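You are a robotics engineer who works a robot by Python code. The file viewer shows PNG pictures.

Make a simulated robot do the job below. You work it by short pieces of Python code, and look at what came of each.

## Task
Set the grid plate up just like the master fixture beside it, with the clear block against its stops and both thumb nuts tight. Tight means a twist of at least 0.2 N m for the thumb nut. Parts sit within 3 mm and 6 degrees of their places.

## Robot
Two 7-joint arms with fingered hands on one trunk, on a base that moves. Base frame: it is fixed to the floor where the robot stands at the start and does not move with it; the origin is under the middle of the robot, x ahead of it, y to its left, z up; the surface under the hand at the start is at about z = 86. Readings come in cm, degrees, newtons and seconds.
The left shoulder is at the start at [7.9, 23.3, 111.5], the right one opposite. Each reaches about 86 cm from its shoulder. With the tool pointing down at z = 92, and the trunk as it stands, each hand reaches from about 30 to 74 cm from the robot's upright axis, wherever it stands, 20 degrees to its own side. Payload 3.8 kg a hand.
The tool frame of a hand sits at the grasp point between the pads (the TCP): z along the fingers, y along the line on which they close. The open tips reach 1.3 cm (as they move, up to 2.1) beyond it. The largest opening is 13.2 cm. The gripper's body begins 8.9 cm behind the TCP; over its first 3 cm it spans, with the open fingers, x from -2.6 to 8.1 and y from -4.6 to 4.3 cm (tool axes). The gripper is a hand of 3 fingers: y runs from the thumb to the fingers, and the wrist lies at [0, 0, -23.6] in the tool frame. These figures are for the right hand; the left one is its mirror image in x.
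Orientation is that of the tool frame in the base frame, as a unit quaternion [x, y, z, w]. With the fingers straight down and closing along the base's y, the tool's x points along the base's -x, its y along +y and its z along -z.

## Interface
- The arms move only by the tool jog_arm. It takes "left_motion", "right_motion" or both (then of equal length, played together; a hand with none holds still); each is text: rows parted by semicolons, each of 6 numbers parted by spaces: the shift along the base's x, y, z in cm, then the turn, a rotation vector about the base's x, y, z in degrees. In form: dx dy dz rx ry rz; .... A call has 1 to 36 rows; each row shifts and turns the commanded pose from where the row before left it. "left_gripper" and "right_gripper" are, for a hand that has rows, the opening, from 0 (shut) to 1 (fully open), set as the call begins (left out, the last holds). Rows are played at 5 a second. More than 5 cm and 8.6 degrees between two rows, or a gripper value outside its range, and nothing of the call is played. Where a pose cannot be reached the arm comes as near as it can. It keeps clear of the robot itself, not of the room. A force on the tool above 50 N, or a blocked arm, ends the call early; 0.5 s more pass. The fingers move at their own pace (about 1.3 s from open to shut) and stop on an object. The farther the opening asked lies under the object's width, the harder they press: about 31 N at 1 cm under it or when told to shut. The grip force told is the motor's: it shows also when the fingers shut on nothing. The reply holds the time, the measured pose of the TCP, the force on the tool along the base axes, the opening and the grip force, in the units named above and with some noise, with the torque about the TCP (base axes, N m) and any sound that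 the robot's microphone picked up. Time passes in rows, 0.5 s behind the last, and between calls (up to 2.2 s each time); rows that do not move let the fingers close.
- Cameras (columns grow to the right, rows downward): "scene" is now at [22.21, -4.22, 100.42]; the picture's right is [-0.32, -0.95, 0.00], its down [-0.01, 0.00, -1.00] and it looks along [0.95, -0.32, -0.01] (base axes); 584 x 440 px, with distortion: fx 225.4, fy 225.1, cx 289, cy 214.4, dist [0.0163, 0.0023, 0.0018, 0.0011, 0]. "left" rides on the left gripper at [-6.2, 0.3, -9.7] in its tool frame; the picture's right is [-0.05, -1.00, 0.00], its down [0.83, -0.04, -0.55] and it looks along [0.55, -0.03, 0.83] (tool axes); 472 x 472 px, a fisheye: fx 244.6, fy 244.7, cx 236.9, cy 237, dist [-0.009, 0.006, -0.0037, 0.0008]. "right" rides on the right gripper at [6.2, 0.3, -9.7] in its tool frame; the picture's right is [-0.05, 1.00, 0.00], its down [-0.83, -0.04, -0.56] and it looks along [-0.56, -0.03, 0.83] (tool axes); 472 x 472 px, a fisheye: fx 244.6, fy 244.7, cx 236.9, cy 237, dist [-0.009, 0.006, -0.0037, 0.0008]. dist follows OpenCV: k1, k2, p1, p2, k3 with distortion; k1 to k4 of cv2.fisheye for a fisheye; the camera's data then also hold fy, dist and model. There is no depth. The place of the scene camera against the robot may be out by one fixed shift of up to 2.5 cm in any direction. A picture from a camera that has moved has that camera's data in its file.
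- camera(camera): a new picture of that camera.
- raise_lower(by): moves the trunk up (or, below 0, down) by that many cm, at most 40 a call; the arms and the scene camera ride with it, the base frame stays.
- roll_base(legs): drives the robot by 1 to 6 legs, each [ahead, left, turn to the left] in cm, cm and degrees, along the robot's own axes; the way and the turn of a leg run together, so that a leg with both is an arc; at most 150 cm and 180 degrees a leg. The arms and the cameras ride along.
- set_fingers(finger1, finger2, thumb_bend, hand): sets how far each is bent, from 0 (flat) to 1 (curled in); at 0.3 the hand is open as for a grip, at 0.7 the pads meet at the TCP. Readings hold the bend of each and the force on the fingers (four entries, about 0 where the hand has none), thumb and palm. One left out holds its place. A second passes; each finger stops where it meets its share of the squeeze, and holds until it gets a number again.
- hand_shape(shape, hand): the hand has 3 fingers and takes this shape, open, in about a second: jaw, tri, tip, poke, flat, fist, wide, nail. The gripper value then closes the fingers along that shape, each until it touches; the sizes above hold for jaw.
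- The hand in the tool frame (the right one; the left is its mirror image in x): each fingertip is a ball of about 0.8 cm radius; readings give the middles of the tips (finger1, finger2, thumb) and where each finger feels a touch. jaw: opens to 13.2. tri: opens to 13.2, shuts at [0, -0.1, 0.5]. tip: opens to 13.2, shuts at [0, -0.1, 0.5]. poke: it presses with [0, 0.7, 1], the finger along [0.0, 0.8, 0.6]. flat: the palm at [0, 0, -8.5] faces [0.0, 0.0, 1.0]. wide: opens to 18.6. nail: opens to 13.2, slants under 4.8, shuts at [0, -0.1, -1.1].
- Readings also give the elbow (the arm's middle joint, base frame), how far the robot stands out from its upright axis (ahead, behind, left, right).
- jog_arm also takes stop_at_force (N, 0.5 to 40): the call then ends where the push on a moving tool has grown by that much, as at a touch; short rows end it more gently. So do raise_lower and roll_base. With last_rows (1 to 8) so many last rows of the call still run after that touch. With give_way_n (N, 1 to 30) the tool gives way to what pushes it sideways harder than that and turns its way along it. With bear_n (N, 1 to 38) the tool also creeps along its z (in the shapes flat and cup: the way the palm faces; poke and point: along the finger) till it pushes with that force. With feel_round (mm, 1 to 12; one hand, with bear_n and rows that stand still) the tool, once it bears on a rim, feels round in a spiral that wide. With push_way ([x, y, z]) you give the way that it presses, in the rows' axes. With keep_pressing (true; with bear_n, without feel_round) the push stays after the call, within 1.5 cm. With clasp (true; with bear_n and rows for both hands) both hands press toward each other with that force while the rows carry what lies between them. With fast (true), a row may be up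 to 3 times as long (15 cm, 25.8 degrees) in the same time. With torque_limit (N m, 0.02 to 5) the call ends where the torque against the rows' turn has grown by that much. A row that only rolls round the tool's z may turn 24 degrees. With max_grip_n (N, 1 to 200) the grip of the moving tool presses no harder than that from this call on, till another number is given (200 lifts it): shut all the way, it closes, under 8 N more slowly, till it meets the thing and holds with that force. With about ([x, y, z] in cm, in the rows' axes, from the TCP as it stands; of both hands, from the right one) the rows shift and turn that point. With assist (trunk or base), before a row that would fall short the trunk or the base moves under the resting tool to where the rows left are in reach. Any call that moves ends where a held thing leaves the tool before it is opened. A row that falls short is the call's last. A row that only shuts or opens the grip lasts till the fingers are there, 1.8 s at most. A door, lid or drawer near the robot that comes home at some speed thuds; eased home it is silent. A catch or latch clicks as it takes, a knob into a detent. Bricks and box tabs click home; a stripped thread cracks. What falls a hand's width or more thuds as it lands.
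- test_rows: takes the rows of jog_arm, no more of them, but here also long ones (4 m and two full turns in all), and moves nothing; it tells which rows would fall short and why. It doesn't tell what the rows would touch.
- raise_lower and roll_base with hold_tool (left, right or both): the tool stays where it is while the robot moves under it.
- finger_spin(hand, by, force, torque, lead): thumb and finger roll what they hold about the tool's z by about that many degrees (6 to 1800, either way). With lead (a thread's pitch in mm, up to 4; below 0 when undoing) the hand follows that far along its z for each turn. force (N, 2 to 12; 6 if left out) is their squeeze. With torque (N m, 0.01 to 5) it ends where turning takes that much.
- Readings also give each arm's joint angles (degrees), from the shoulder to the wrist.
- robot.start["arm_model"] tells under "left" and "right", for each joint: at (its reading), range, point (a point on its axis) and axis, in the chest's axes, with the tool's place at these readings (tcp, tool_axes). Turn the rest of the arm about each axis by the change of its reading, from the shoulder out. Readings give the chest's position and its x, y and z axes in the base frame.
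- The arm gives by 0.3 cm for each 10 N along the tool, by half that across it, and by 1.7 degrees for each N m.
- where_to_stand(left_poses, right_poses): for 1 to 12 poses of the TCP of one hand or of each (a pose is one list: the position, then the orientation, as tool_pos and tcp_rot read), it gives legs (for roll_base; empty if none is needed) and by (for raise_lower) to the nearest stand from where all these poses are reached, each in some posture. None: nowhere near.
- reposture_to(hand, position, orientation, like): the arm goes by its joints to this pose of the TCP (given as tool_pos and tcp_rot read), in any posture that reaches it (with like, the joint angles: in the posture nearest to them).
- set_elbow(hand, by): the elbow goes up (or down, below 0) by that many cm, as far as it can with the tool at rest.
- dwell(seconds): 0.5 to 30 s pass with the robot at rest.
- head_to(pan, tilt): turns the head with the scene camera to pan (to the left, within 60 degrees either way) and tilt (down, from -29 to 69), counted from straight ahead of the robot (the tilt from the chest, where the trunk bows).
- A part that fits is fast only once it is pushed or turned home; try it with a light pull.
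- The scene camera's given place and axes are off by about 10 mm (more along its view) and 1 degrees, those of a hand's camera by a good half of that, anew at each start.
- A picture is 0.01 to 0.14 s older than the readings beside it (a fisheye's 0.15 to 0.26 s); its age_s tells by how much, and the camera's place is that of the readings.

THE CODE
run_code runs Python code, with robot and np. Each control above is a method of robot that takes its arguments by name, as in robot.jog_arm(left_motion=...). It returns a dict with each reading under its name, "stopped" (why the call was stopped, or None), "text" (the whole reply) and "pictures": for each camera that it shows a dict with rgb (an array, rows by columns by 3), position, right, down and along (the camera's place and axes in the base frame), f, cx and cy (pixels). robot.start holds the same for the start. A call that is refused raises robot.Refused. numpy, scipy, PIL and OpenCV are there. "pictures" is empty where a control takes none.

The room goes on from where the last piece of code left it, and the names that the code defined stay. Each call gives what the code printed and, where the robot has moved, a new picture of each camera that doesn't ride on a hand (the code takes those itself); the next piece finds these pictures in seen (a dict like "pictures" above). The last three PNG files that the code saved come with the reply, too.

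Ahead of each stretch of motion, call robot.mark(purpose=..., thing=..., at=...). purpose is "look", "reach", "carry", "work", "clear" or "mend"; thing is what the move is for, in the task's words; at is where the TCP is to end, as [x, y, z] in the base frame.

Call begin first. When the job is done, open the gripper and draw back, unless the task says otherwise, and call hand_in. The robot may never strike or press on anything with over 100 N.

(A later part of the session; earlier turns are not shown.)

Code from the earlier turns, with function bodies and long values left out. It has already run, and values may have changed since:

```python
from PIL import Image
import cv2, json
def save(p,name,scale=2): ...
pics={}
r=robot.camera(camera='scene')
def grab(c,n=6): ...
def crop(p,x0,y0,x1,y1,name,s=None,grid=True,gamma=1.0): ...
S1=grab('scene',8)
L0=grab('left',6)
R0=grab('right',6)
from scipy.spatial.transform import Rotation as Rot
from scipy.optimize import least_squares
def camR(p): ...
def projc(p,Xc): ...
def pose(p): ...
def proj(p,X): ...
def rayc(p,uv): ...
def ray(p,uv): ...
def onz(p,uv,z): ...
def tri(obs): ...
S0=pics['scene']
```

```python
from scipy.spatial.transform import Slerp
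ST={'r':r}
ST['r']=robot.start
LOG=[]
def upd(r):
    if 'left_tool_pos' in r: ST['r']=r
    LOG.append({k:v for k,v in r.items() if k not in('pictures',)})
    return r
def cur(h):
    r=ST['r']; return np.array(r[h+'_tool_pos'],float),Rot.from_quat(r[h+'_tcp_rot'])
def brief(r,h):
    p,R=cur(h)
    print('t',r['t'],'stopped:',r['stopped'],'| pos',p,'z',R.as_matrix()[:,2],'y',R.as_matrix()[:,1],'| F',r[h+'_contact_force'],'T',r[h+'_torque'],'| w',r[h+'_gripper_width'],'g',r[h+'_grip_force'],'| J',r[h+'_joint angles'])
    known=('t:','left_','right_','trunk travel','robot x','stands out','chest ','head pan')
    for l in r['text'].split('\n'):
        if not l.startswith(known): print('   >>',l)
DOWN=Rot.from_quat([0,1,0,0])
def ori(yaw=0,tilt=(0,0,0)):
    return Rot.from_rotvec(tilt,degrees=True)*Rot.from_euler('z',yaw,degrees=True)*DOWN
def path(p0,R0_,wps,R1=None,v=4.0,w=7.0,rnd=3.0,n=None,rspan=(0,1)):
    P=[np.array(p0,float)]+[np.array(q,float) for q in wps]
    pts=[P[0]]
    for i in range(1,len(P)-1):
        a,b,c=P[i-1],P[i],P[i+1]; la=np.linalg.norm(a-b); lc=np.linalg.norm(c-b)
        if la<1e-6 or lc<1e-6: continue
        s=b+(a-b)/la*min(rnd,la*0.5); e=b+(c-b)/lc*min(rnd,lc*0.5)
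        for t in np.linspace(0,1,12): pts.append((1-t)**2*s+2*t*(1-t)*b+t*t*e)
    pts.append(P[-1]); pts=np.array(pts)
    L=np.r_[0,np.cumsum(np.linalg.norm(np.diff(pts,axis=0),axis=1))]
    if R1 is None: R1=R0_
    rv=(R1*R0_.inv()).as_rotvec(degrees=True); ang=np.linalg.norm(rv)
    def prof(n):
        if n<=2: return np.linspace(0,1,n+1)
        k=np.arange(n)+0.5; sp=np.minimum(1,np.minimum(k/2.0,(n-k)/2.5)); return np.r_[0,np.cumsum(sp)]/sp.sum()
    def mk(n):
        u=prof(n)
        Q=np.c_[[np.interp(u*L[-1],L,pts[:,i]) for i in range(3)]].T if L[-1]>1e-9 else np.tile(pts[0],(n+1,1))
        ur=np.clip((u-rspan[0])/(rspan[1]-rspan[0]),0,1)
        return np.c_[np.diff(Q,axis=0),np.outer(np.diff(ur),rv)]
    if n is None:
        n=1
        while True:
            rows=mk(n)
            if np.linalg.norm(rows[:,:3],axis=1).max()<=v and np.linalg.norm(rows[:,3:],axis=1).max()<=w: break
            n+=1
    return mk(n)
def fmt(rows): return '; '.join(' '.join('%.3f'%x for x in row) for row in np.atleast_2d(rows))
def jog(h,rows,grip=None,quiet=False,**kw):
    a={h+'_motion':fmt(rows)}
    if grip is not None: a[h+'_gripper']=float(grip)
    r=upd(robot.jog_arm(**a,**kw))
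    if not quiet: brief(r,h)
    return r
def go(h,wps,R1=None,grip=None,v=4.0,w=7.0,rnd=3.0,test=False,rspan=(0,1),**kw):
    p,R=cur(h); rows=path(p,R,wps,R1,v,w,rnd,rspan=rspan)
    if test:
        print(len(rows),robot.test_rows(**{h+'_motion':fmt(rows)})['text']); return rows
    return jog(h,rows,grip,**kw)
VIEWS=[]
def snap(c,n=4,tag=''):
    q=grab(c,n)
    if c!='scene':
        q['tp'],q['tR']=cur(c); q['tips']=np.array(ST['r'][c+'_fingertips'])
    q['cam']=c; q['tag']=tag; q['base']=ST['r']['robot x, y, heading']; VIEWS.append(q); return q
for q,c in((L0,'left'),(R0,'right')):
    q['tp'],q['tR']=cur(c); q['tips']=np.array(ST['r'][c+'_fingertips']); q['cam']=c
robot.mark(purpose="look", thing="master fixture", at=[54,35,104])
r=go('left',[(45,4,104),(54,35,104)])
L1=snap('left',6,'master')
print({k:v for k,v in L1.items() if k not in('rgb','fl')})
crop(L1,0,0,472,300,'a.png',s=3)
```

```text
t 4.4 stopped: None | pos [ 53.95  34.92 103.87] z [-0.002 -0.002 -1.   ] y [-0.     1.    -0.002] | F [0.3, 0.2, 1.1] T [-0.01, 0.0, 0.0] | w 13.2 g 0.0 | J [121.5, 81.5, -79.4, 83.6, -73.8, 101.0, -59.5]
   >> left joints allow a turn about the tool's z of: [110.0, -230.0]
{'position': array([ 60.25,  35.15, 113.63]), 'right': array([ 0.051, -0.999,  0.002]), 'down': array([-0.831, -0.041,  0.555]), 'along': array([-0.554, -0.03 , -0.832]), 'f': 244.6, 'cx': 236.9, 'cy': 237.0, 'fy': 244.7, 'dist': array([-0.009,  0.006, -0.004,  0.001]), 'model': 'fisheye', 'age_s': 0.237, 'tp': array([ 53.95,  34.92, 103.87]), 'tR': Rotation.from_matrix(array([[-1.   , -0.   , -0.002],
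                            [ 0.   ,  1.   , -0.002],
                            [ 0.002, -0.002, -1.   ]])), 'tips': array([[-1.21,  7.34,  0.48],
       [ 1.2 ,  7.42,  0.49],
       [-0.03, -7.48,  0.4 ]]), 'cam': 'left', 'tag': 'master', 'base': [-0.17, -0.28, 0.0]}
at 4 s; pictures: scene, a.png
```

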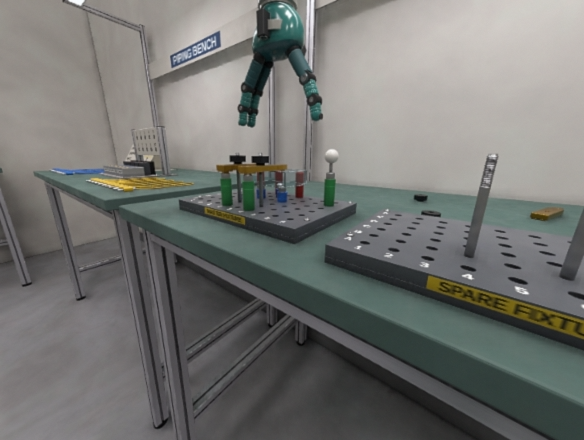

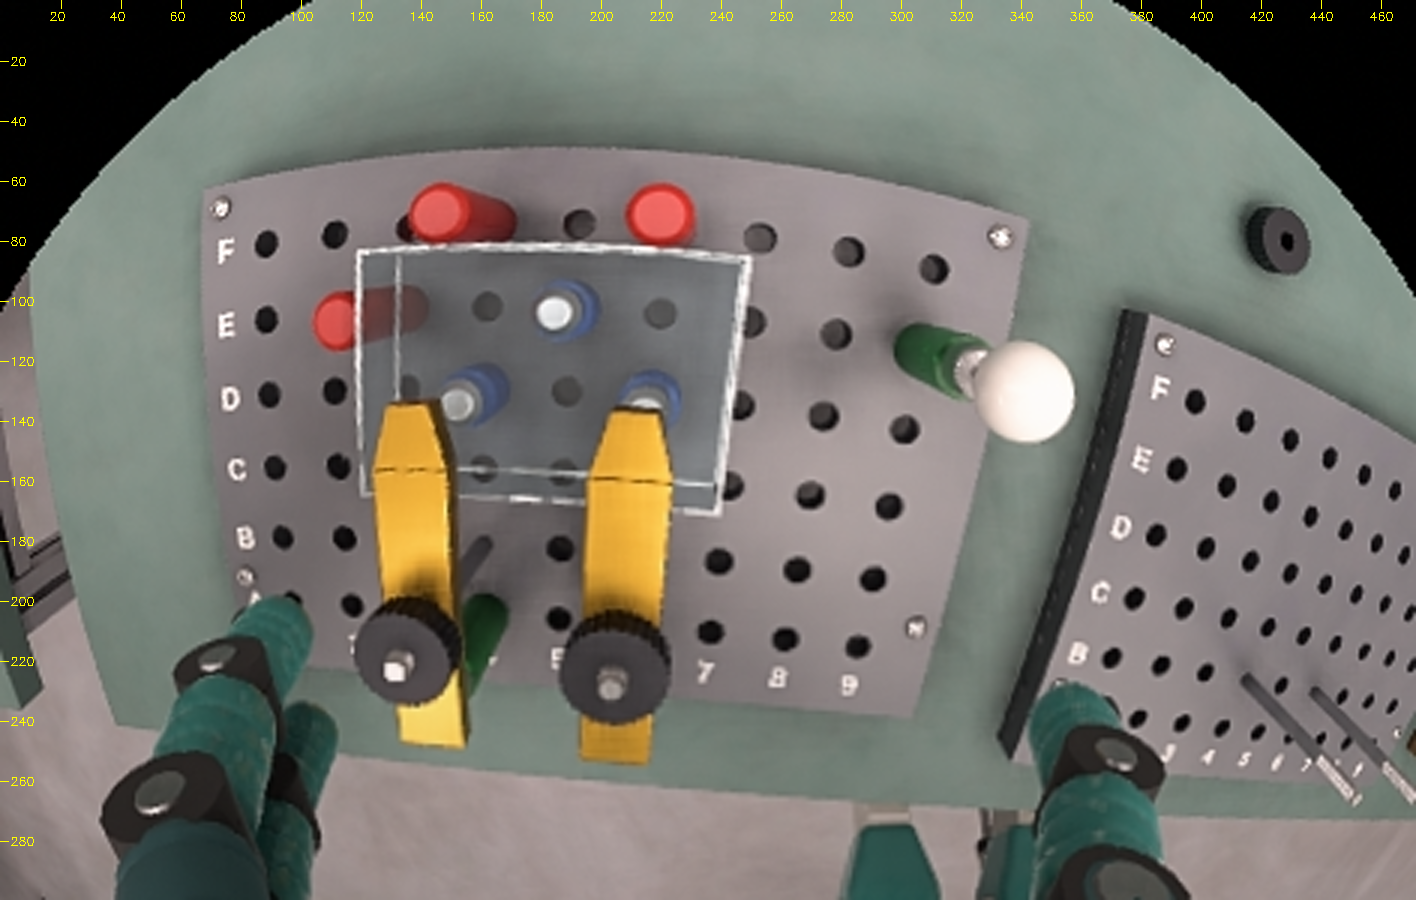

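```python
from scipy.ndimage import map_coordinates, gaussian_filter
ROWS='ABCDEF'
def hole(G,name,dz=0):
    i=ROWS.index(name[0]); j=int(name[1])-1
    return gpt(G,i,j,dz)
def gpt(G,i,j,dz=0,pitch=None):
    a=np.radians(G[3]); pt=G[4] if len(G)>4 else 3.0
    u=(i-2.5)*pt; v=-(j-4)*pt
    return np.array([G[0]+u*np.cos(a)-v*np.sin(a),G[1]+u*np.sin(a)+v*np.cos(a),G[2]+dz])
ALL=[a+str(b) for a in ROWS for b in range(1,10)]
def gray(p):
    if 'g' not in p: p['g']=(p['fl'] if 'fl' in p else p['rgb'].astype(np.float32)).mean(2)
    return p['g']
def samp(p,X,img=None):
    uv=proj(p,X); g=gray(p) if img is None else img
    return map_coordinates(g,[uv[:,1],uv[:,0]],order=1,mode='nearest')
def circfit(p,C,rad,search=0.5,sign=1,img=None,dr=0.08,angs=None,logv=True):
    ang=np.linspace(0,2*np.pi,40,endpoint=False) if angs is None else np.radians(angs)
    D=np.c_[np.cos(ang),np.sin(ang),0*ang]; best=np.array(C,float)
    for s,k in((search,11),(search/4,9),(search/16,9)):
        g=np.linspace(-s,s,k); O=np.array([[a,b,0] for a in g for b in g])+best
        o=samp(p,(O[:,None]+D*(rad+dr)).reshape(-1,3),img).reshape(len(O),-1)
        i=samp(p,(O[:,None]+D*(rad-dr)).reshape(-1,3),img).reshape(len(O),-1)
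        d=sign*(o-i); d=np.sign(d)*np.sqrt(np.abs(d)); sc=d.mean(1); kk=sc.argmax(); best=O[kk]
    return best,sc[kk],np.percentile(d[kk],15)
def rect(p,x0,x1,y0,y1,z,name=None,s=40,ret=False):
    xs=np.arange(x1,x0,-1/s); ys=np.arange(y1,y0,-1/s); XX,YY=np.meshgrid(xs,ys,indexing='ij')
    uv=proj(p,np.c_[XX.ravel(),YY.ravel(),np.full(XX.size,z)]).reshape(*XX.shape,2).astype(np.float32)
    im=cv2.remap(p['rgb'],uv[...,0],uv[...,1],cv2.INTER_CUBIC)
    st=1 if (x1-x0)<25 else 2
    for x in range(int(np.ceil(x0)),int(x1)+1,st):
        Y=int((x1-x)*s); cv2.line(im,(0,Y),(8,Y),(255,255,0),1); cv2.putText(im,str(x),(10,Y+4),0,0.4,(255,255,0),1)
    for y in range(int(np.ceil(y0)),int(y1)+1,st):
        X=int((y1-y)*s); cv2.line(im,(X,0),(X,8),(255,255,0),1); cv2.putText(im,str(y),(X-8,20),0,0.4,(255,255,0),1)
    if name: Image.fromarray(im).save(name)
    return im
def fitgrid(p,named,z=88):
    P=onz(p,list(named.values()),z)
    f=lambda g: np.concatenate([hole([g[0],g[1],z,g[2],g[3]],n)[:2]-q[:2] for n,q in zip(named,P)])
    s=least_squares(f,[50,0,0,3]); return [s.x[0],s.x[1],z,s.x[2],s.x[3]]
GS=fitgrid(L0,{'A1':(93.3,165.3),'A9':(341.5,186.7),'E5':(229,33),'F9':(373,35.5)})
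GM=fitgrid(L1,{'F1':(88.3,81),'F9':(310.5,89),'A9':(285,215),'B1':(93.5,178.5)})
GS1=fitgrid(L1,{'F1':(397.7,133.3),'B1':(370,218.5),'F5':(454,158)})
print(GS,GM,GS1)
def detect(p,G,names,rad=0.42,search=0.4,thr=2.0):
    out={}
    for n in names:
        X=hole(G,n); uv=proj(p,X)[0]
        H,W=p['rgb'].shape[:2]
        if not(8<uv[0]<W-8 and 8<uv[1]<H-8): continue
        if p['model']=='fisheye' and np.hypot(uv[0]-236,uv[1]-236)>255: continue
        b,sc,lo=circfit(p,X,rad,search)
        if lo>thr: out[n]=proj(p,b)[0]
    return out
for rad in(0.36,0.39,0.42,0.45,0.48): print(rad,[round(circfit(L0,hole(GS,n),rad,0.4)[1],2) for n in('C5','D5','C3','D7','A5')])
D0=detect(L0,GS,[n for n in ALL if n not in('B4','B6','A3','A6','A7')])
D1m=detect(L1,GM,['F1','F2','F5','F7','F8','F9','E1','E8','D1','D2','D8','D9','C1','C2','C8','C9','B1','B2','B5','B7','B8','B9','A2','A5','A7','A8','A9'])
D1s=detect(L1,GS1,['F1','F2','F3','F4','F5','E1','E2','E3','E4','E5','D1','D2','D3','D4','D5','C1','C2','C3','C4','C5','B1','B2','B3','A2','A3','A4'])
print(len(D0),len(D1m),len(D1s))
rect(L1,38,64,22,54,88,'a.png',s=40)
crop(L1,100,55,260,265,'b.png')
```

```text
[np.float64(50.729952057438155), np.float64(3.7955026145425523), 88, np.float64(-3.3100483028875543), np.float64(2.980106216420015)] [np.float64(54.76929751497422), np.float64(40.09138748753106), 88, np.float64(-3.3165678104167964), np.float64(2.9918944689835865)] [np.float64(50.75955429066912), np.float64(4.598582355353902), 88, np.float64(-3.3379080966585386), np.float64(2.9527794240057634)]
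0.36 [np.float32(4.18), np.float32(4.91), np.float32(5.21), np.float32(5.4), np.float32(5.36)]
0.39 [np.float32(4.1), np.float32(4.85), np.float32(5.25), np.float32(5.51), np.float32(5.16)]
0.42 [np.float32(4.42), np.float32(5.03), np.float32(5.58), np.float32(5.89), np.float32(5.47)]
0.45 [np.float32(5.2), np.float32(5.14), np.float32(7.16), np.float32(6.98), np.float32(7.06)]
0.48 [np.float32(6.9), np.float32(6.76), np.float32(8.51), np.float32(8.65), np.float32(8.3)]
21 23 26
at 4 s; pictures: a.png, b.png
```

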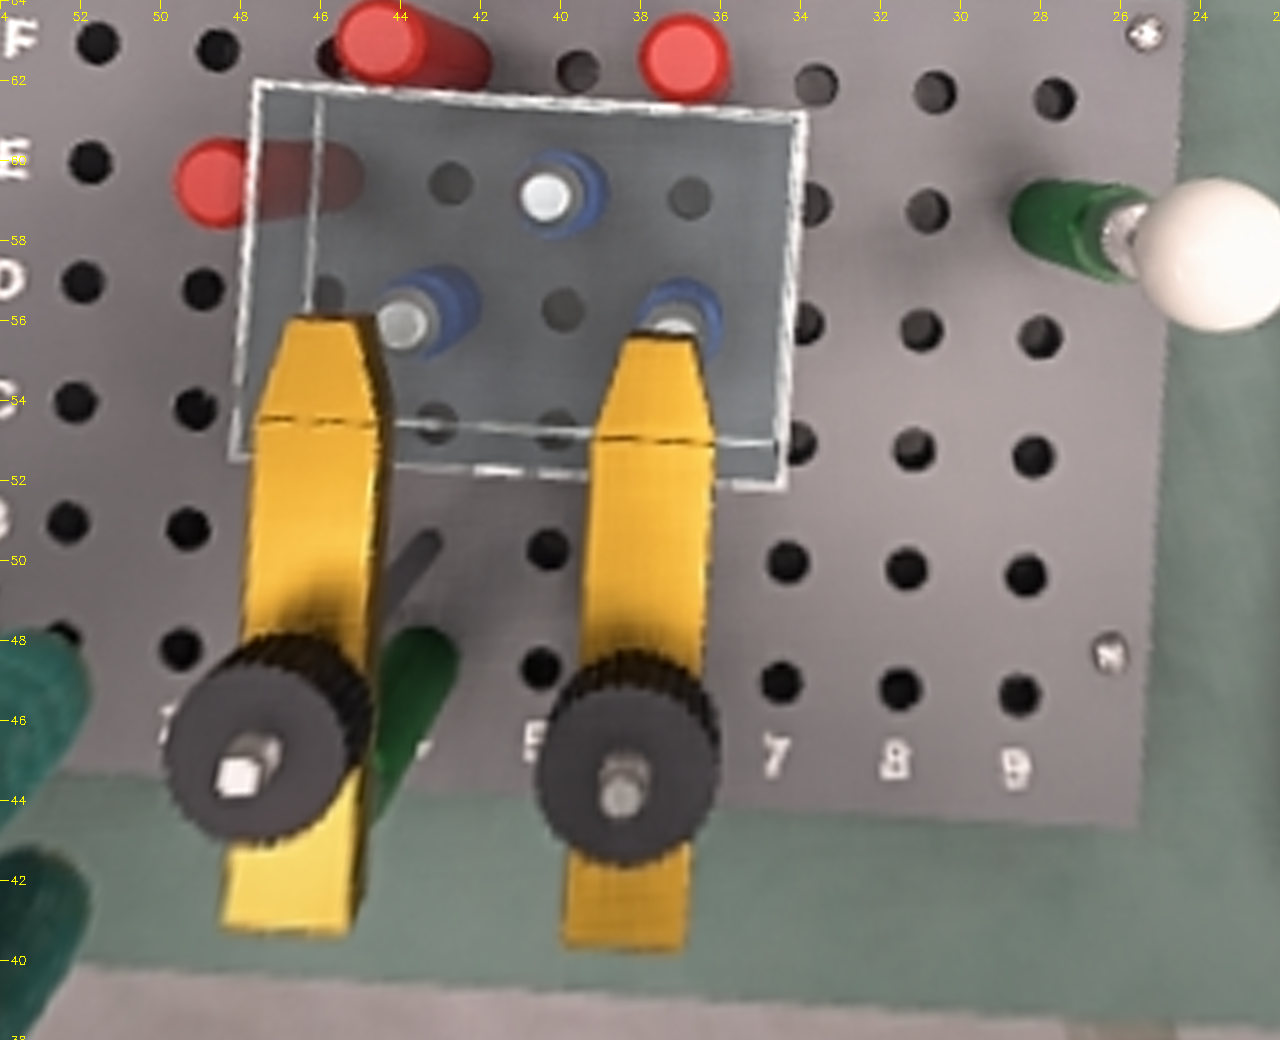

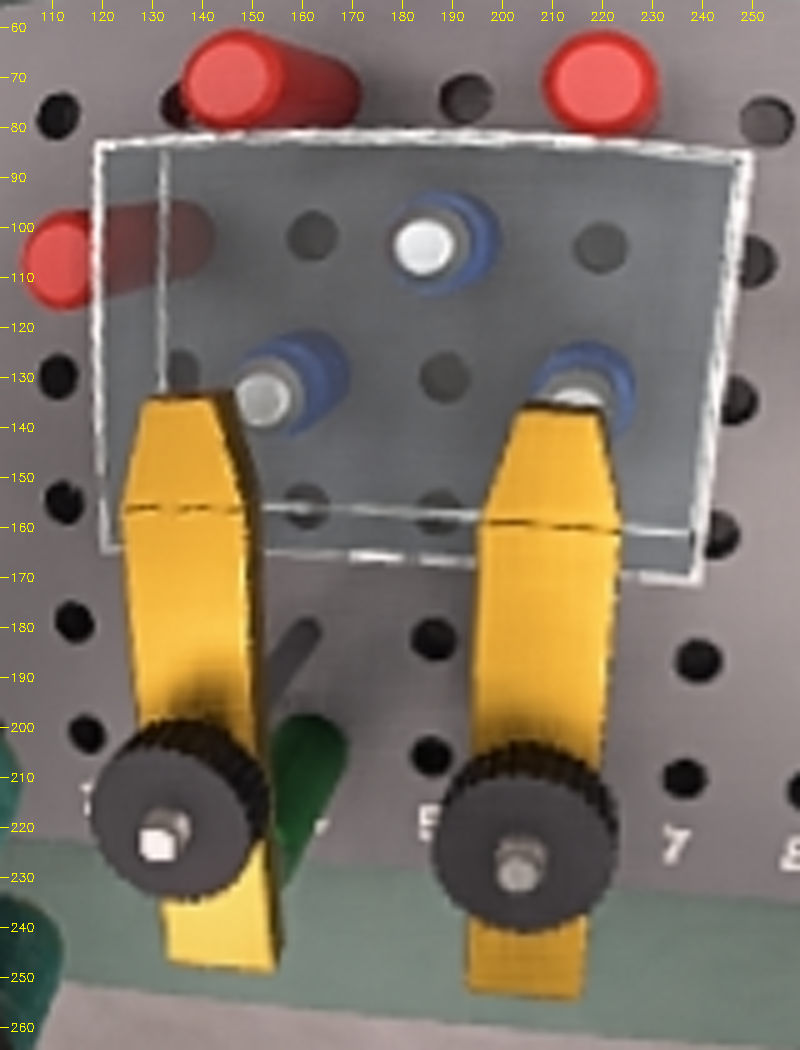

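```python
for rad in(0.48,0.5,0.52,0.54,0.56,0.6): print(rad,[round(float(circfit(L0,hole(GS,n),rad,0.4)[1]),2) for n in('C5','D5','C3','D7','A5')])
HR=0.53
D0=detect(L0,GS,[n for n in ALL if n not in('B4','B6','A3','A6','A7')],HR)
D1m=detect(L1,GM,['F1','F2','F5','F7','F8','F9','E1','E8','D1','D2','D8','D9','C1','C2','C8','C9','B1','B2','B5','B7','B8','B9','A2','A5','A7','A8','A9'],HR)
D1s=detect(L1,GS1,['F1','F2','F3','F4','F5','E1','E2','E3','E4','E5','D1','D2','D3','D4','D5','C1','C2','C3','C4','C5','B1','B2','B3','A2','A3','A4'],HR)
print(len(D0),len(D1m),len(D1s))
def pnp(p,pts,uvs,R0_=None,t0=None):
    R0_=camR(p) if R0_ is None else R0_; t0=np.array(p['position'],float) if t0 is None else t0
    def f(x): return (projc(p,(pts-(t0+x[3:]))@(R0_@Rot.from_rotvec(x[:3]).as_matrix()))-uvs).ravel()
    s=least_squares(f,np.zeros(6),loss='soft_l1',f_scale=0.5)
    return R0_@Rot.from_rotvec(s.x[:3]).as_matrix(),t0+s.x[3:],np.sqrt(np.mean(s.fun**2)),s.x
for p,D,G in((L0,D0,GS),(L1,D1m,GM),(L1,D1s,GS)):
    G=list(G[:4])+[3.0]
    R,t,e,x=pnp(p,np.array([hole(G,n) for n in D]),np.array(list(D.values())))
    print(np.degrees(x[:3]),x[3:],e)
# joint: left camera mount rotation, grids
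def f(x):
    dR=Rot.from_rotvec(x[:3]).as_matrix(); gs=[x[3],x[4],x[5],x[6],x[10]]; gm=[x[7],x[8],x[5],x[9],x[10]]; o=[]
    for p,D,G in((L0,D0,gs),(L1,D1m,gm),(L1,D1s,gs)):
        X=np.array([hole(G,n) for n in D]); o.append((projc(p,(X-p['position'])@(camR(p)@dR))-np.array(list(D.values()))).ravel())
    return np.concatenate(o)
s=least_squares(f,[0,0,0,50.7,3.8,88,-3.3,54.8,40,-3.3,3],loss='soft_l1',f_scale=0.5)
print(np.degrees(s.x[:3]),s.x[3:],np.sqrt(np.mean(s.fun**2)))
```

```text
0.48 [6.9, 6.76, 8.51, 8.65, 8.3]
0.5 [7.73, 7.78, 9.1, 9.44, 8.86]
0.52 [8.28, 8.55, 9.39, 9.92, 9.2]
0.54 [8.5, 9.01, 9.37, 10.12, 9.34]
0.56 [8.46, 9.07, 9.06, 9.95, 9.19]
0.6 [7.44, 8.13, 7.67, 8.5, 8.17]
43 27 26
[0.196 0.283 0.152] [-0.1    0.129  0.128] 0.06475197499511691
[0.144 0.393 0.2  ] [-0.045  0.261  0.103] 0.08332428813957415
[0.072 0.319 0.169] [ 0.022 -0.245  0.088] 0.08726155178174064
[ 0.09   0.5   -0.097] [50.794  3.663 87.647 -2.983 54.706 39.886 -3.002  3.032] 0.08172401824735014
at 4 s; pictures: none, as the robot has not moved
```

```python
def f(x):
    dR=Rot.from_rotvec(x[:3]).as_matrix(); gs=[x[3],x[4],x[5],x[6],3.0]; gm=[x[7],x[8],x[5],x[9],3.0]; o=[]
    for p,D,G in((L0,D0,gs),(L1,D1m,gm),(L1,D1s,gs)):
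        X=np.array([hole(G,n) for n in D]); o.append((projc(p,(X-p['position'])@(camR(p)@dR))-np.array(list(D.values()))).ravel())
    return np.concatenate(o)
s=least_squares(f,[0,0,0,50.7,3.8,88,-3.3,54.8,40,-3.3],loss='soft_l1',f_scale=0.5)
print(np.degrees(s.x[:3]),s.x[3:],np.sqrt(np.mean(s.fun**2)))
GS=[s.x[3],s.x[4],s.x[5],s.x[6],3.0]; GM=[s.x[7],s.x[8],s.x[5],s.x[9],3.0]
def fix(p,D,G):
    R,t,e,x=pnp(p,np.array([hole(G,n) for n in D]),np.array(list(D.values())),*( (p['Rc'],p['tc']) if 'Rc' in p else (None,None)))
    p['Rc'],p['tc']=R,t; return e
print(fix(L0,D0,GS),fix(L1,D1m,GM))
print(fix(S0,{'A9':(271.3,343.7),'A4':(80,376.7),'A5':(126.3,368.5),'A3':(28,386.7),'F9':(252.5,290.3),'B9':(266,328),'A7':(205.3,354.7)},GS))
for k in range(2):
    D=detect(S0,GS,[n for n in ALL if n[0] in 'ABCD' and n not in('B4','B6')],HR,0.4,1.0); print(len(D),fix(S0,D,GS))
print(S0['tc']-S0['position'],Rot.from_matrix(camR(S0).T@S0['Rc']).as_rotvec(degrees=True))
S1['Rc']=camR(S1)@camR(S0).T@S0['Rc']; S1['tc']=S1['position']+S0['tc']-S0['position']
for k in range(2):
    D=detect(S1,GS,[n for n in ALL if n[0] in 'ABCD' and n not in('B4','B6')],HR,0.8,1.0)
    Dm=detect(S1,GM,['A9','B9','C9','A8','B8','A7','B7','C8','A5','D9'],HR,0.8,0.5)
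    R,t,e,x=pnp(S1,np.array([hole(GS,n) for n in D]+[hole(GM,n) for n in Dm]),np.array(list(D.values())+list(Dm.values())),S1['Rc'],S1['tc']); S1['Rc'],S1['tc']=R,t
    print(len(D),len(Dm),e,S1['tc']-S1['position'])
def hgt(p,xy,uv):
    t,v=ray(p,uv); v=v[0]; k=np.dot(np.array(xy[:2])-t[:2],v[:2])/np.dot(v[:2],v[:2]); X=t+k*v
    return round(X[2]-GS[2],2), round(float(np.cross(np.r_[v[:2]/np.linalg.norm(v[:2]),0],np.r_[X[:2]-xy[:2],0])[2]),2)
for lab,n,uv in[('green top','A6',(248,181)),('green L','A6',(242,190)),('green R','A6',(254,190)),('btn L','A6',(243.2,178)),('btn R','A6',(251.8,178)),('btn shoulder','A6',(248,176)),
  ('ball top','E9',(331,148.5)),('ball L','E9',(324.3,156)),('ball R','E9',(338,156)),('collar top','E9',(330,172.5)),('green top','E9',(329.5,179)),('green foot','E9',(328.5,205.3)),
  ('red top','F6',(299,171.3)),('red L','F6',(295,190)),('red R','F6',(302.7,190)),('blue top','D6',(282,192)),('btn top','D6',(282,186)),
  ('stud top','B6',(259.7,152.7)),('nut top','B6',(259.7,156)),('nut disc bot','B6',(259.7,163)),('nut bot','B6',(259.7,165.3)),('strap bot','B6',(260,172)),('nut L','B6',(251,159)),('nut R','B6',(268,159))]:
    print(lab,hgt(S1,hole(GM,n),uv))
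print('spare stud',hgt(S1,hole(GS,'B4'),(492.5,155)),hgt(S0,hole(GS,'B4'),(102,247)),hgt(S0,hole(GS,'B6'),(175.7,244.3)),'thread end',hgt(S0,hole(GS,'B6'),(175.7,274)))
print(tri([(L1,(342,130)),(S1,(331.2,156))]),hole(GM,'E9'))
crop(S1,205,145,315,215,'a.png',gamma=0.7)
crop(S0,85,235,245,305,'b.png')
crop(S1,400,150,584,260,'c.png')
```

```text
[-0.054  0.861  0.135] [50.744  3.483 87.849 -2.981 54.696 39.621 -3.067] 0.2786633234143864
0.06475197503551879 0.08332428815911659
0.06921488550983051
29 0.10289207040296756
29 0.09838008455349669
[-0.685  1.723  0.427] [-0.471  0.269 -0.525]
19 10 0.3139155350187736 [-1.023  1.703  0.477]
19 10 0.31910766802587165 [-1.02   1.699  0.482]
green top (np.float64(5.09), -0.05)
green L (np.float64(3.58), 1.02)
green R (np.float64(3.54), -1.0)
btn L (np.float64(5.61), 0.73)
btn R (np.float64(5.59), -0.7)
btn shoulder (np.float64(5.93), -0.08)
ball top (np.float64(10.53), -0.01)
ball L (np.float64(9.22), 1.11)
ball R (np.float64(9.23), -1.32)
collar top (np.float64(6.27), -0.07)
green top (np.float64(5.08), -0.04)
green foot (np.float64(0.06), -0.12)
red top (np.float64(5.84), 0.08)
red L (np.float64(1.7), 0.9)
red R (np.float64(1.72), -0.82)
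blue top (np.float64(2.04), -0.03)
btn top (np.float64(3.26), -0.03)
stud top (np.float64(9.74), -0.01)
nut top (np.float64(9.18), 0.0)
nut disc bot (np.float64(7.99), 0.04)
nut bot (np.float64(7.59), 0.05)
strap bot (np.float64(6.42), 0.03)
nut L (np.float64(8.67), 1.52)
nut R (np.float64(8.68), -1.43)
spare stud (np.float64(9.62), -0.03) (np.float64(9.51), -0.02) (np.float64(9.52), -0.01) thread end (np.float64(6.6), -0.02)
(array([58.59 , 27.303, 97.069]), [array([ 0.2, -0. ]), array([-0.1,  0. ])]) [58.547 27.397 87.849]
at 4 s; pictures: a.png, b.png, c.png
```

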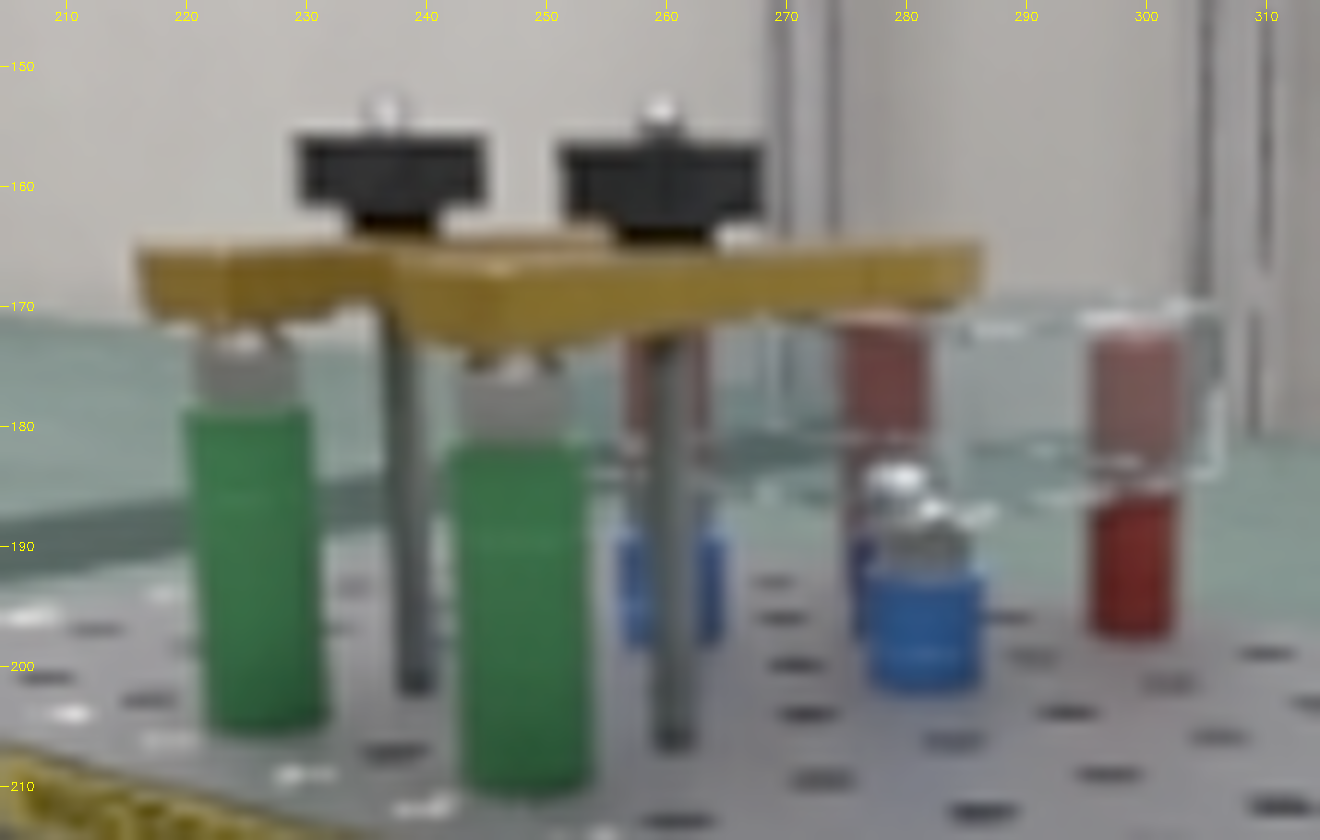

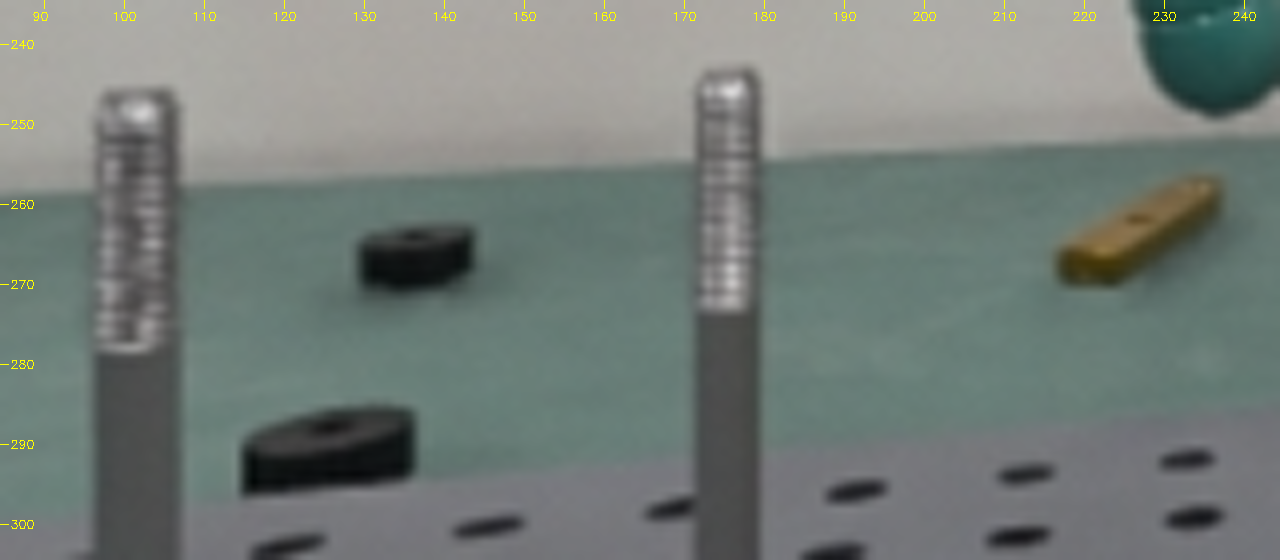

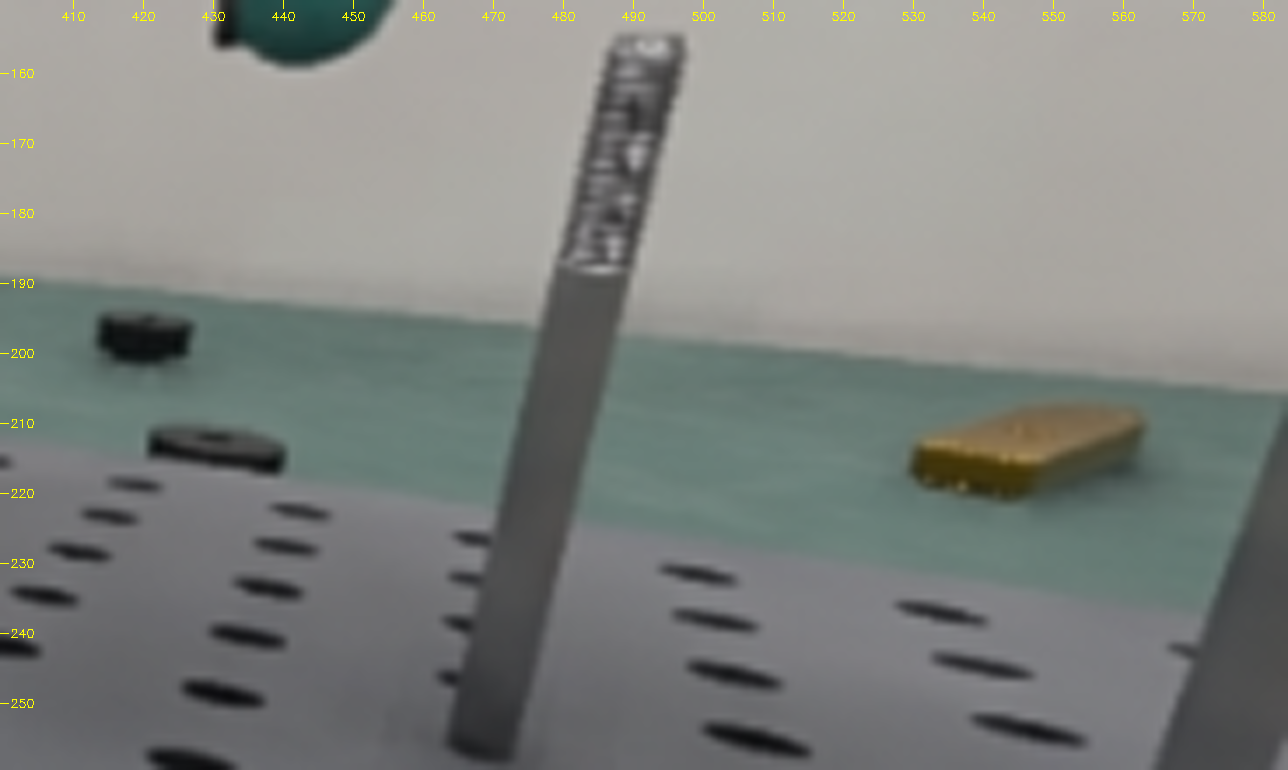

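```python
GS0=[50.7,3.5,87.85,-3,3.0]
DR0=detect(R0,fitgrid(R0,{'A9':(446,167),'B9':(441.5,182),'E9':(426.5,224),'A8':(455,169.7),'D7':(449.5,213)}),['A9','B9','C9','D9','E9','A8','B8','C8','D8','E8','F8','A7','B7','C7','D7','E7','F7','D6','E6','F6'],HR,0.4,1.0)
print(len(DR0))
P=onz(R0,list(DR0.values()),GS[2]); print((P-np.array([hole(GS,n) for n in DR0])).mean(0))
print('rack corner',tri([(S0,(302.5,286.5)),(L0,(438,70.5))]),tri([(S0,(354.5,338.5)),(L0,(402,207))]))
print('btn5 top',tri([(S0,(366,311.5)),(L0,(434.7,192))]))
zr=GS[2]
for lab,uv in [('b5',(366,319)),('b4',(400.5,314.5)),('b3',(432,310.3)),('b2',(461,306.5)),('b1',(488,303)),('red m5',(344.5,303)),('blue4',(374.7,300)),('ball',(403,296)),('blue2',(429,293.5)),('blue1',(453.3,291)),('g5',(328.6,291)),('r4',(356,288)),('g3',(381,285.7))]:
    print(lab,onz(S0,[uv],zr)[0])
rect(R0,38,58,-47,-14,zr+2,'a.png',s=40)
for yaw in(42,-3,87,-48):
    p,R=cur('right'); rows=path(p,R,[(48.5,-41,97)],ori(yaw))
    print(yaw,robot.test_rows(right_motion=fmt(rows)+'; 0 0 -8 0 0 0; 0 0 12 0 0 0; 4 47 0 0 0 0; 0 0 -11 0 0 0')['text'])
```

```text
20
[1.455 0.533 0.   ]
rack corner (array([ 57.151, -17.406,  87.662]), [array([-0.3,  0.3]), array([0.6, 0.2])]) (array([ 41.225, -16.658,  87.637]), [array([ 0.2, -0.3]), array([-0.3, -0.1])])
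btn5 top (array([ 44.041, -20.201,  88.653]), [array([-0.3,  0.4]), array([0.5, 0.3])])
b5 [ 43.945 -20.18   87.849]
b4 [ 43.646 -25.115  87.849]
b3 [ 43.393 -30.079  87.849]
b2 [ 43.146 -35.054  87.849]
b1 [ 42.908 -40.085  87.849]
red m5 [ 48.73  -20.317  87.849]
blue4 [ 48.351 -25.14   87.849]
ball [ 48.362 -30.386  87.849]
blue2 [ 48.01  -35.232  87.849]
blue1 [ 47.731 -40.152  87.849]
g5 [ 53.549 -20.494  87.849]
r4 [ 53.441 -25.603  87.849]
g3 [ 53.168 -30.5    87.849]
42 right hand would fall short: row 12, 13 (row 12: joint 2 at its end (1 is at the shoulder); short by 27.2 cm and 0.0 degrees; another posture of the arm reaches the last pose; with assist the robot looks for a place from which the rows are in reach)
right fingertips at the last pose, as now bent (base frame): [[46.7, 10.7, 89.5], [48.5, 12.3, 89.5], [57.6, 0.4, 89.6]]
-3 right hand would fall short: row 10, 11 (row 10: joint 2 at its end (1 is at the shoulder); short by 26.9 cm and 0.0 degrees; another posture of the arm reaches the last pose; with assist the robot looks for a place from which the rows are in reach)
right fingertips at the last pose, as now bent (base frame): [[51.7, 13.5, 89.5], [54.1, 13.3, 89.5], [52.2, -1.5, 89.6]]
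87 right hand would fall short: row 18, 19 (row 18: joint 2 at its end (1 is at the shoulder); short by 27.4 cm and 0.0 degrees; another posture of the arm reaches the last pose; with assist the robot looks for a place from which the rows are in reach)
right fingertips at the last pose, as now bent (base frame): [[45.2, 5.2, 89.4], [45.3, 7.6, 89.4], [60.1, 5.6, 89.5]]
-48 right hand would fall short: row 13, 14 (row 13: joint 2, 7 at its end (1 is at the shoulder); short by 31.7 cm and 0.0 degrees; another posture of the arm reaches the last pose; with assist the robot looks for a place from which the rows are in reach)
right fingertips at the last pose, as now bent (base frame): [[57.3, 11.9, 89.5], [58.9, 10.1, 89.5], [47.0, 1.0, 89.6]]
at 4 s; pictures: scene, a.png
```

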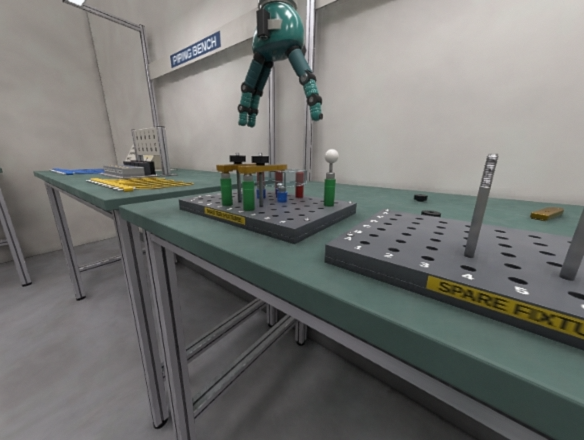

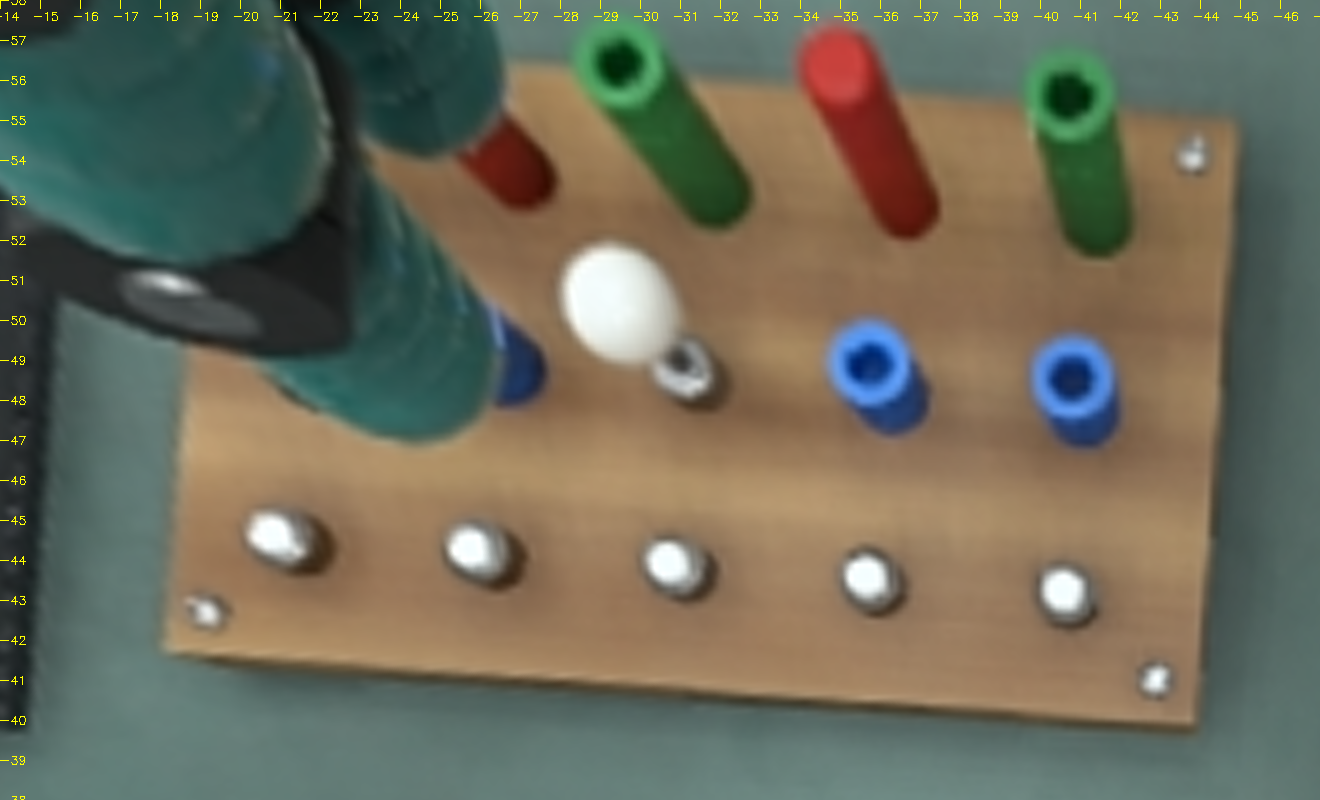

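```python
AM=robot.start['arm_model']
def fk(h,q,r=None,full=False):
    r=ST['r'] if r is None else r; m=AM[h]
    R=np.eye(3); t=np.zeros(3); pts=[]
    for i in range(7):
        a=np.array(m['axis'][i]); a/=np.linalg.norm(a); p=np.array(m['point'][i]); pts.append(R@p+t)
        Ri=Rot.from_rotvec(a*np.radians(q[i]-m['at'][i])).as_matrix()
        t=R@(p-Ri@p)+t; R=R@Ri
    C=np.array(r['chest axes']).T; c=np.array(r['chest position'])
    P=C@(R@np.array(m['tcp'])+t)+c; M=C@R@np.array(m['tool_axes']).T
    if full: return P,Rot.from_matrix(M),np.array(pts)@C.T+c
    return P,Rot.from_matrix(M)
print(fk('left',ST['r']['left_joint angles'],full=True), cur('left')[0])
def ik(h,P,R,q0,wq=0.002,r=None):
    lo,hi=np.array(AM[h]['range']).T
    def f(q):
        p,M=fk(h,q,r); return np.r_[p-P,(M*R.inv()).as_rotvec(degrees=True)*0.5,wq*(q-q0)]
    s=least_squares(f,np.clip(q0,lo+1e-3,hi-1e-3),bounds=(lo,hi)); return s.x,np.linalg.norm(s.fun[:6])
q=np.array(ST['r']['right_joint angles'])
for P in[(48,-40,97),(48,-40,89),(48,-20,98),(52,-5,100),(52,6,100),(52,6,89),(56,9.5,92),(43,7,92)]:
    q,e=ik('right',np.array(P),ori(42),q); print(P,q.round(0),round(e,2),fk('right',q,full=True)[2][3])
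for yaw in(42,-3):
    p,R=cur('right'); rows=np.r_[path(p,R,[(48.5,-41,89)],ori(yaw)),path((48.5,-41,89),R,[(48.5,-41,100),(52,6,100),(52,6,89)],v=4.9)]
    print(yaw,len(rows),robot.test_rows(right_motion=fmt(rows))['text'])
```

```text
(array([ 54.121,  34.87 , 103.951]), Rotation.from_matrix(array([[-1.   ,  0.   , -0.002],
                            [ 0.   ,  1.   , -0.002],
                            [ 0.002, -0.002, -1.   ]])), array([[  5.338,  17.36 , 109.249],
       [  8.131,  23.347, 111.252],
       [ 13.293,  31.02 , 114.08 ],
       [ 27.672,  47.195, 121.118],
       [ 37.041,  44.986, 123.737],
       [ 54.163,  34.903, 127.583],
       [ 54.154,  34.902, 122.085]])) [ 53.95  34.92 103.87]
(48, -40, 97) [-15. 133.  31.  92. -55.  74.  67.] 0.0 [ 19.681 -47.221 126.963]
(48, -40, 89) [-26. 135.  30.  95. -57.  61.  68.] 0.0 [ 21.831 -46.799 125.401]
(48, -20, 98) [-36. 147.  69.  98. -60.  79.  98.] 0.0 [ 27.089 -40.927 126.005]
(52, -5, 100) [-48. 147.  90. 103. -68.  74. 110.] 10.43 [ 28.429 -41.415 123.222]
(52, 6, 100) [-46. 147.  90. 110. -68.  64. 117.] 17.97 [ 28.272 -41.315 123.645]
(52, 6, 89) [-60. 147.  90. 114. -81.  57. 120.] 18.96 [ 29.421 -42.439 119.163]
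(56, 9.5, 92) [-57. 147.  90. 111. -78.  55. 117.] 22.55 [ 29.254 -42.169 120.189]
(43, 7, 92) [-53. 147.  90. 122. -76.  59. 128.] 16.76 [ 28.961 -41.836 121.497]
42 25 right hand would fall short: row 17, 18, 19, 20, 21, 22 (row 17: joint 2 at its end (1 is at the shoulder); short by 3.5 cm and 0.0 degrees; another posture of the arm reaches the last pose; with assist the robot looks for a place from which the rows are in reach)
right fingertips at the last pose, as now bent (base frame): [[46.2, 10.7, 88.5], [48.0, 12.3, 88.5], [57.0, 0.4, 88.6]]
-3 25 right hand would fall short: row 17, 18, 19, 20, 21, 22 (row 17: joint 2 at its end (1 is at the shoulder); short by 3.5 cm and 0.0 degrees; another posture of the arm reaches the last pose; with assist the robot looks for a place from which the rows are in reach)
right fingertips at the last pose, as now bent (base frame): [[51.2, 13.4, 88.5], [53.6, 13.3, 88.5], [51.6, -1.5, 88.6]]
at 4 s; pictures: scene
```

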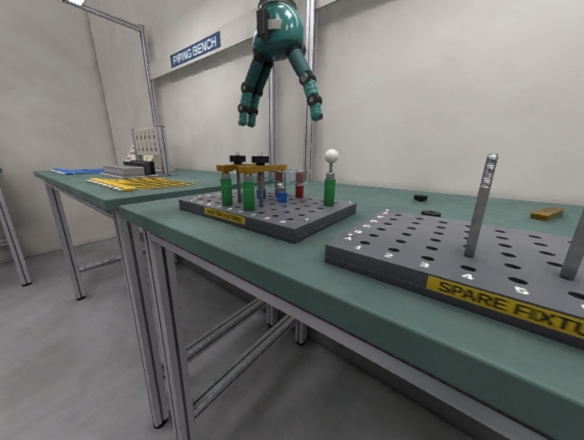

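```python
for yaw in(42,-3,87):
  q=np.array([121.5, 81.5, -79.4, 83.6, -73.8, 101.0, -59.5])
  print('yaw',yaw)
  for P in[(48,-40,97),(48,-40,89),(43,-40,88.5),(48,-20,98),(52,-5,102),(52,6,102),(52,6,89),(56,9.5,92),(43,7,92),(43,7,102)]:
    q,e=ik('right',np.array(P),ori(yaw),q); print(P,q.round(0),round(e,2),fk('right',q,full=True)[2][3])
Q=lambda P,R: list(map(float,P))+list(map(float,R.as_quat()))
print(robot.where_to_stand(right_poses=[Q((48,-40,89),ori(42)),Q((56,9.5,92),ori(42)),Q((43,7,102),ori(-3))]))
print(robot.where_to_stand(right_poses=[Q((94,-39,87),ori(70)),Q((85,-31,88),ori(70))]))
print(robot.where_to_stand(right_poses=[Q((85,-31,88),ori(70)),Q((54,3,93),ori(87))]))
print(robot.where_to_stand(left_poses=[Q((87,13,87),ori(0)),Q((46,7,98),ori(0))]))
```

```text
yaw 42
(48, -40, 97) [118.  97. -88. 101. -74.  89.  77.] 0.0 [ 20.592 -51.942 120.136]
(48, -40, 89) [110.  95. -92. 103. -78.  78.  78.] 0.0 [ 21.288 -52.127 118.421]
(43, -40, 88.5) [110. 103. -93. 115. -79.  76.  81.] 0.0 [ 17.214 -53.544 118.893]
(48, -20, 98) [126.  74. -88. 108. -71.  87. 107.] 0.0 [ 30.431 -44.19  122.19 ]
(52, -5, 102) [133.  48. -86.  85. -67.  91. 113.] 0.0 [ 36.965 -30.802 124.1  ]
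(52, 6, 102) [135.  29. -86.  68. -66.  91. 115.] 0.0 [ 37.944 -20.321 123.682]
(52, 6, 89) [125.  28. -91.  75. -74.  79. 119.] 0.0 [ 39.812 -20.871 117.477]
(56, 9.5, 92) [127.  17. -89.  52. -72.  85. 108.] 0.0 [ 38.841 -14.944 117.132]
(43, 7, 92) [130.  32. -89.  95. -73.  78. 136.] 0.0 [ 39.05  -22.172 120.877]
(43, 7, 102) [137.  34. -83.  89. -64.  88. 132.] 0.0 [ 37.287 -22.351 125.507]
yaw -3
(48, -40, 97) [  84.   79.  -36.  132.  -86.  115. -172.] 19.89 [ 26.893 -49.978 111.287]
(48, -40, 89) [ 147.   79. -147.  131. -115.   53. -172.] 15.68 [ 26.283 -45.825 126.069]
(43, -40, 88.5) [ 148.   82. -147.  138. -114.   58. -172.] 14.56 [ 24.861 -47.161 125.641]
(48, -20, 98) [  96.   60.  -42.  122.  -84.  115. -172.] 9.74 [ 35.017 -41.604 110.132]
(52, -5, 102) [ 109.   40.  -48.  101.  -89.  115. -172.] 8.26 [ 39.796 -30.153 112.592]
(52, 6, 102) [ 118.   29.  -57.   88.  -90.  107. -172.] 7.59 [ 40.239 -22.516 115.346]
(52, 6, 89) [ 119.   31.  -82.   92.  -90.   82. -172.] 6.61 [ 40.281 -23.505 115.133]
(56, 9.5, 92) [ 122.   27.  -81.   85.  -90.   83. -172.] 9.25 [ 40.002 -20.733 116.329]
(43, 7, 92) [ 112.   28.  -66.   97.  -90.   98. -172.] 1.32 [ 40.519 -22.639 111.519]
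(43, 7, 102) [ 114.   23.  -49.   92.  -89.  115. -172.] 1.47 [ 40.317 -20.203 112.846]
yaw 87
(48, -40, 97) [117.  97. -86. 101. -74.  90.  32.] 0.0 [ 20.611 -51.985 119.971]
(48, -40, 89) [109.  95. -90. 103. -78.  78.  33.] 0.0 [ 21.272 -52.181 118.244]
(43, -40, 88.5) [108. 103. -91. 115. -79.  76.  36.] 0.0 [ 17.202 -53.573 118.797]
(48, -20, 98) [125.  74. -86. 108. -71.  88.  63.] 0.0 [ 30.513 -44.255 121.89 ]
(52, -5, 102) [132.  48. -85.  85. -68.  91.  68.] 0.0 [ 37.078 -30.849 123.806]
(52, 6, 102) [135.  29. -85.  68. -67.  92.  70.] 0.0 [ 38.042 -20.354 123.442]
(52, 6, 89) [124.  28. -90.  75. -75.  80.  74.] 0.0 [ 39.871 -20.947 117.196]
(56, 9.5, 92) [126.  17. -88.  52. -72.  86.  63.] 0.0 [ 38.886 -14.986 116.952]
(43, 7, 92) [129.  32. -88.  95. -73.  79.  91.] 0.0 [ 39.161 -22.249 120.51 ]
(43, 7, 102) [137.  34. -82.  89. -65.  88.  87.] 0.0 [ 37.436 -22.376 125.184]
{'stopped': None, 'text': 'legs: [[7.5, 7.5, 0.0]]\nby: 0.0', 'legs': [[7.5, 7.5, 0.0]], 'by': 0.0, 'pictures': {}}
{'stopped': None, 'text': 'legs: [[22.5, -7.5, 0.0], [0.0, 0.0, 30.0]]\nby: 0.0', 'legs': [[22.5, -7.5, 0.0], [0.0, 0.0, 30.0]], 'by': 0.0, 'pictures': {}}
{'stopped': None, 'text': 'legs: [[22.5, -7.5, 0.0], [0.0, 0.0, 15.0]]\nby: 0.0', 'legs': [[22.5, -7.5, 0.0], [0.0, 0.0, 15.0]], 'by': 0.0, 'pictures': {}}
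{'stopped': None, 'text': 'legs: [[22.5, 15.0, 0.0], [0.0, 0.0, -30.0]]\nby: 0.0', 'legs': [[22.5, 15.0, 0.0], [0.0, 0.0, -30.0]], 'by': 0.0, 'pictures': {}}
at 4 s; pictures: scene
```

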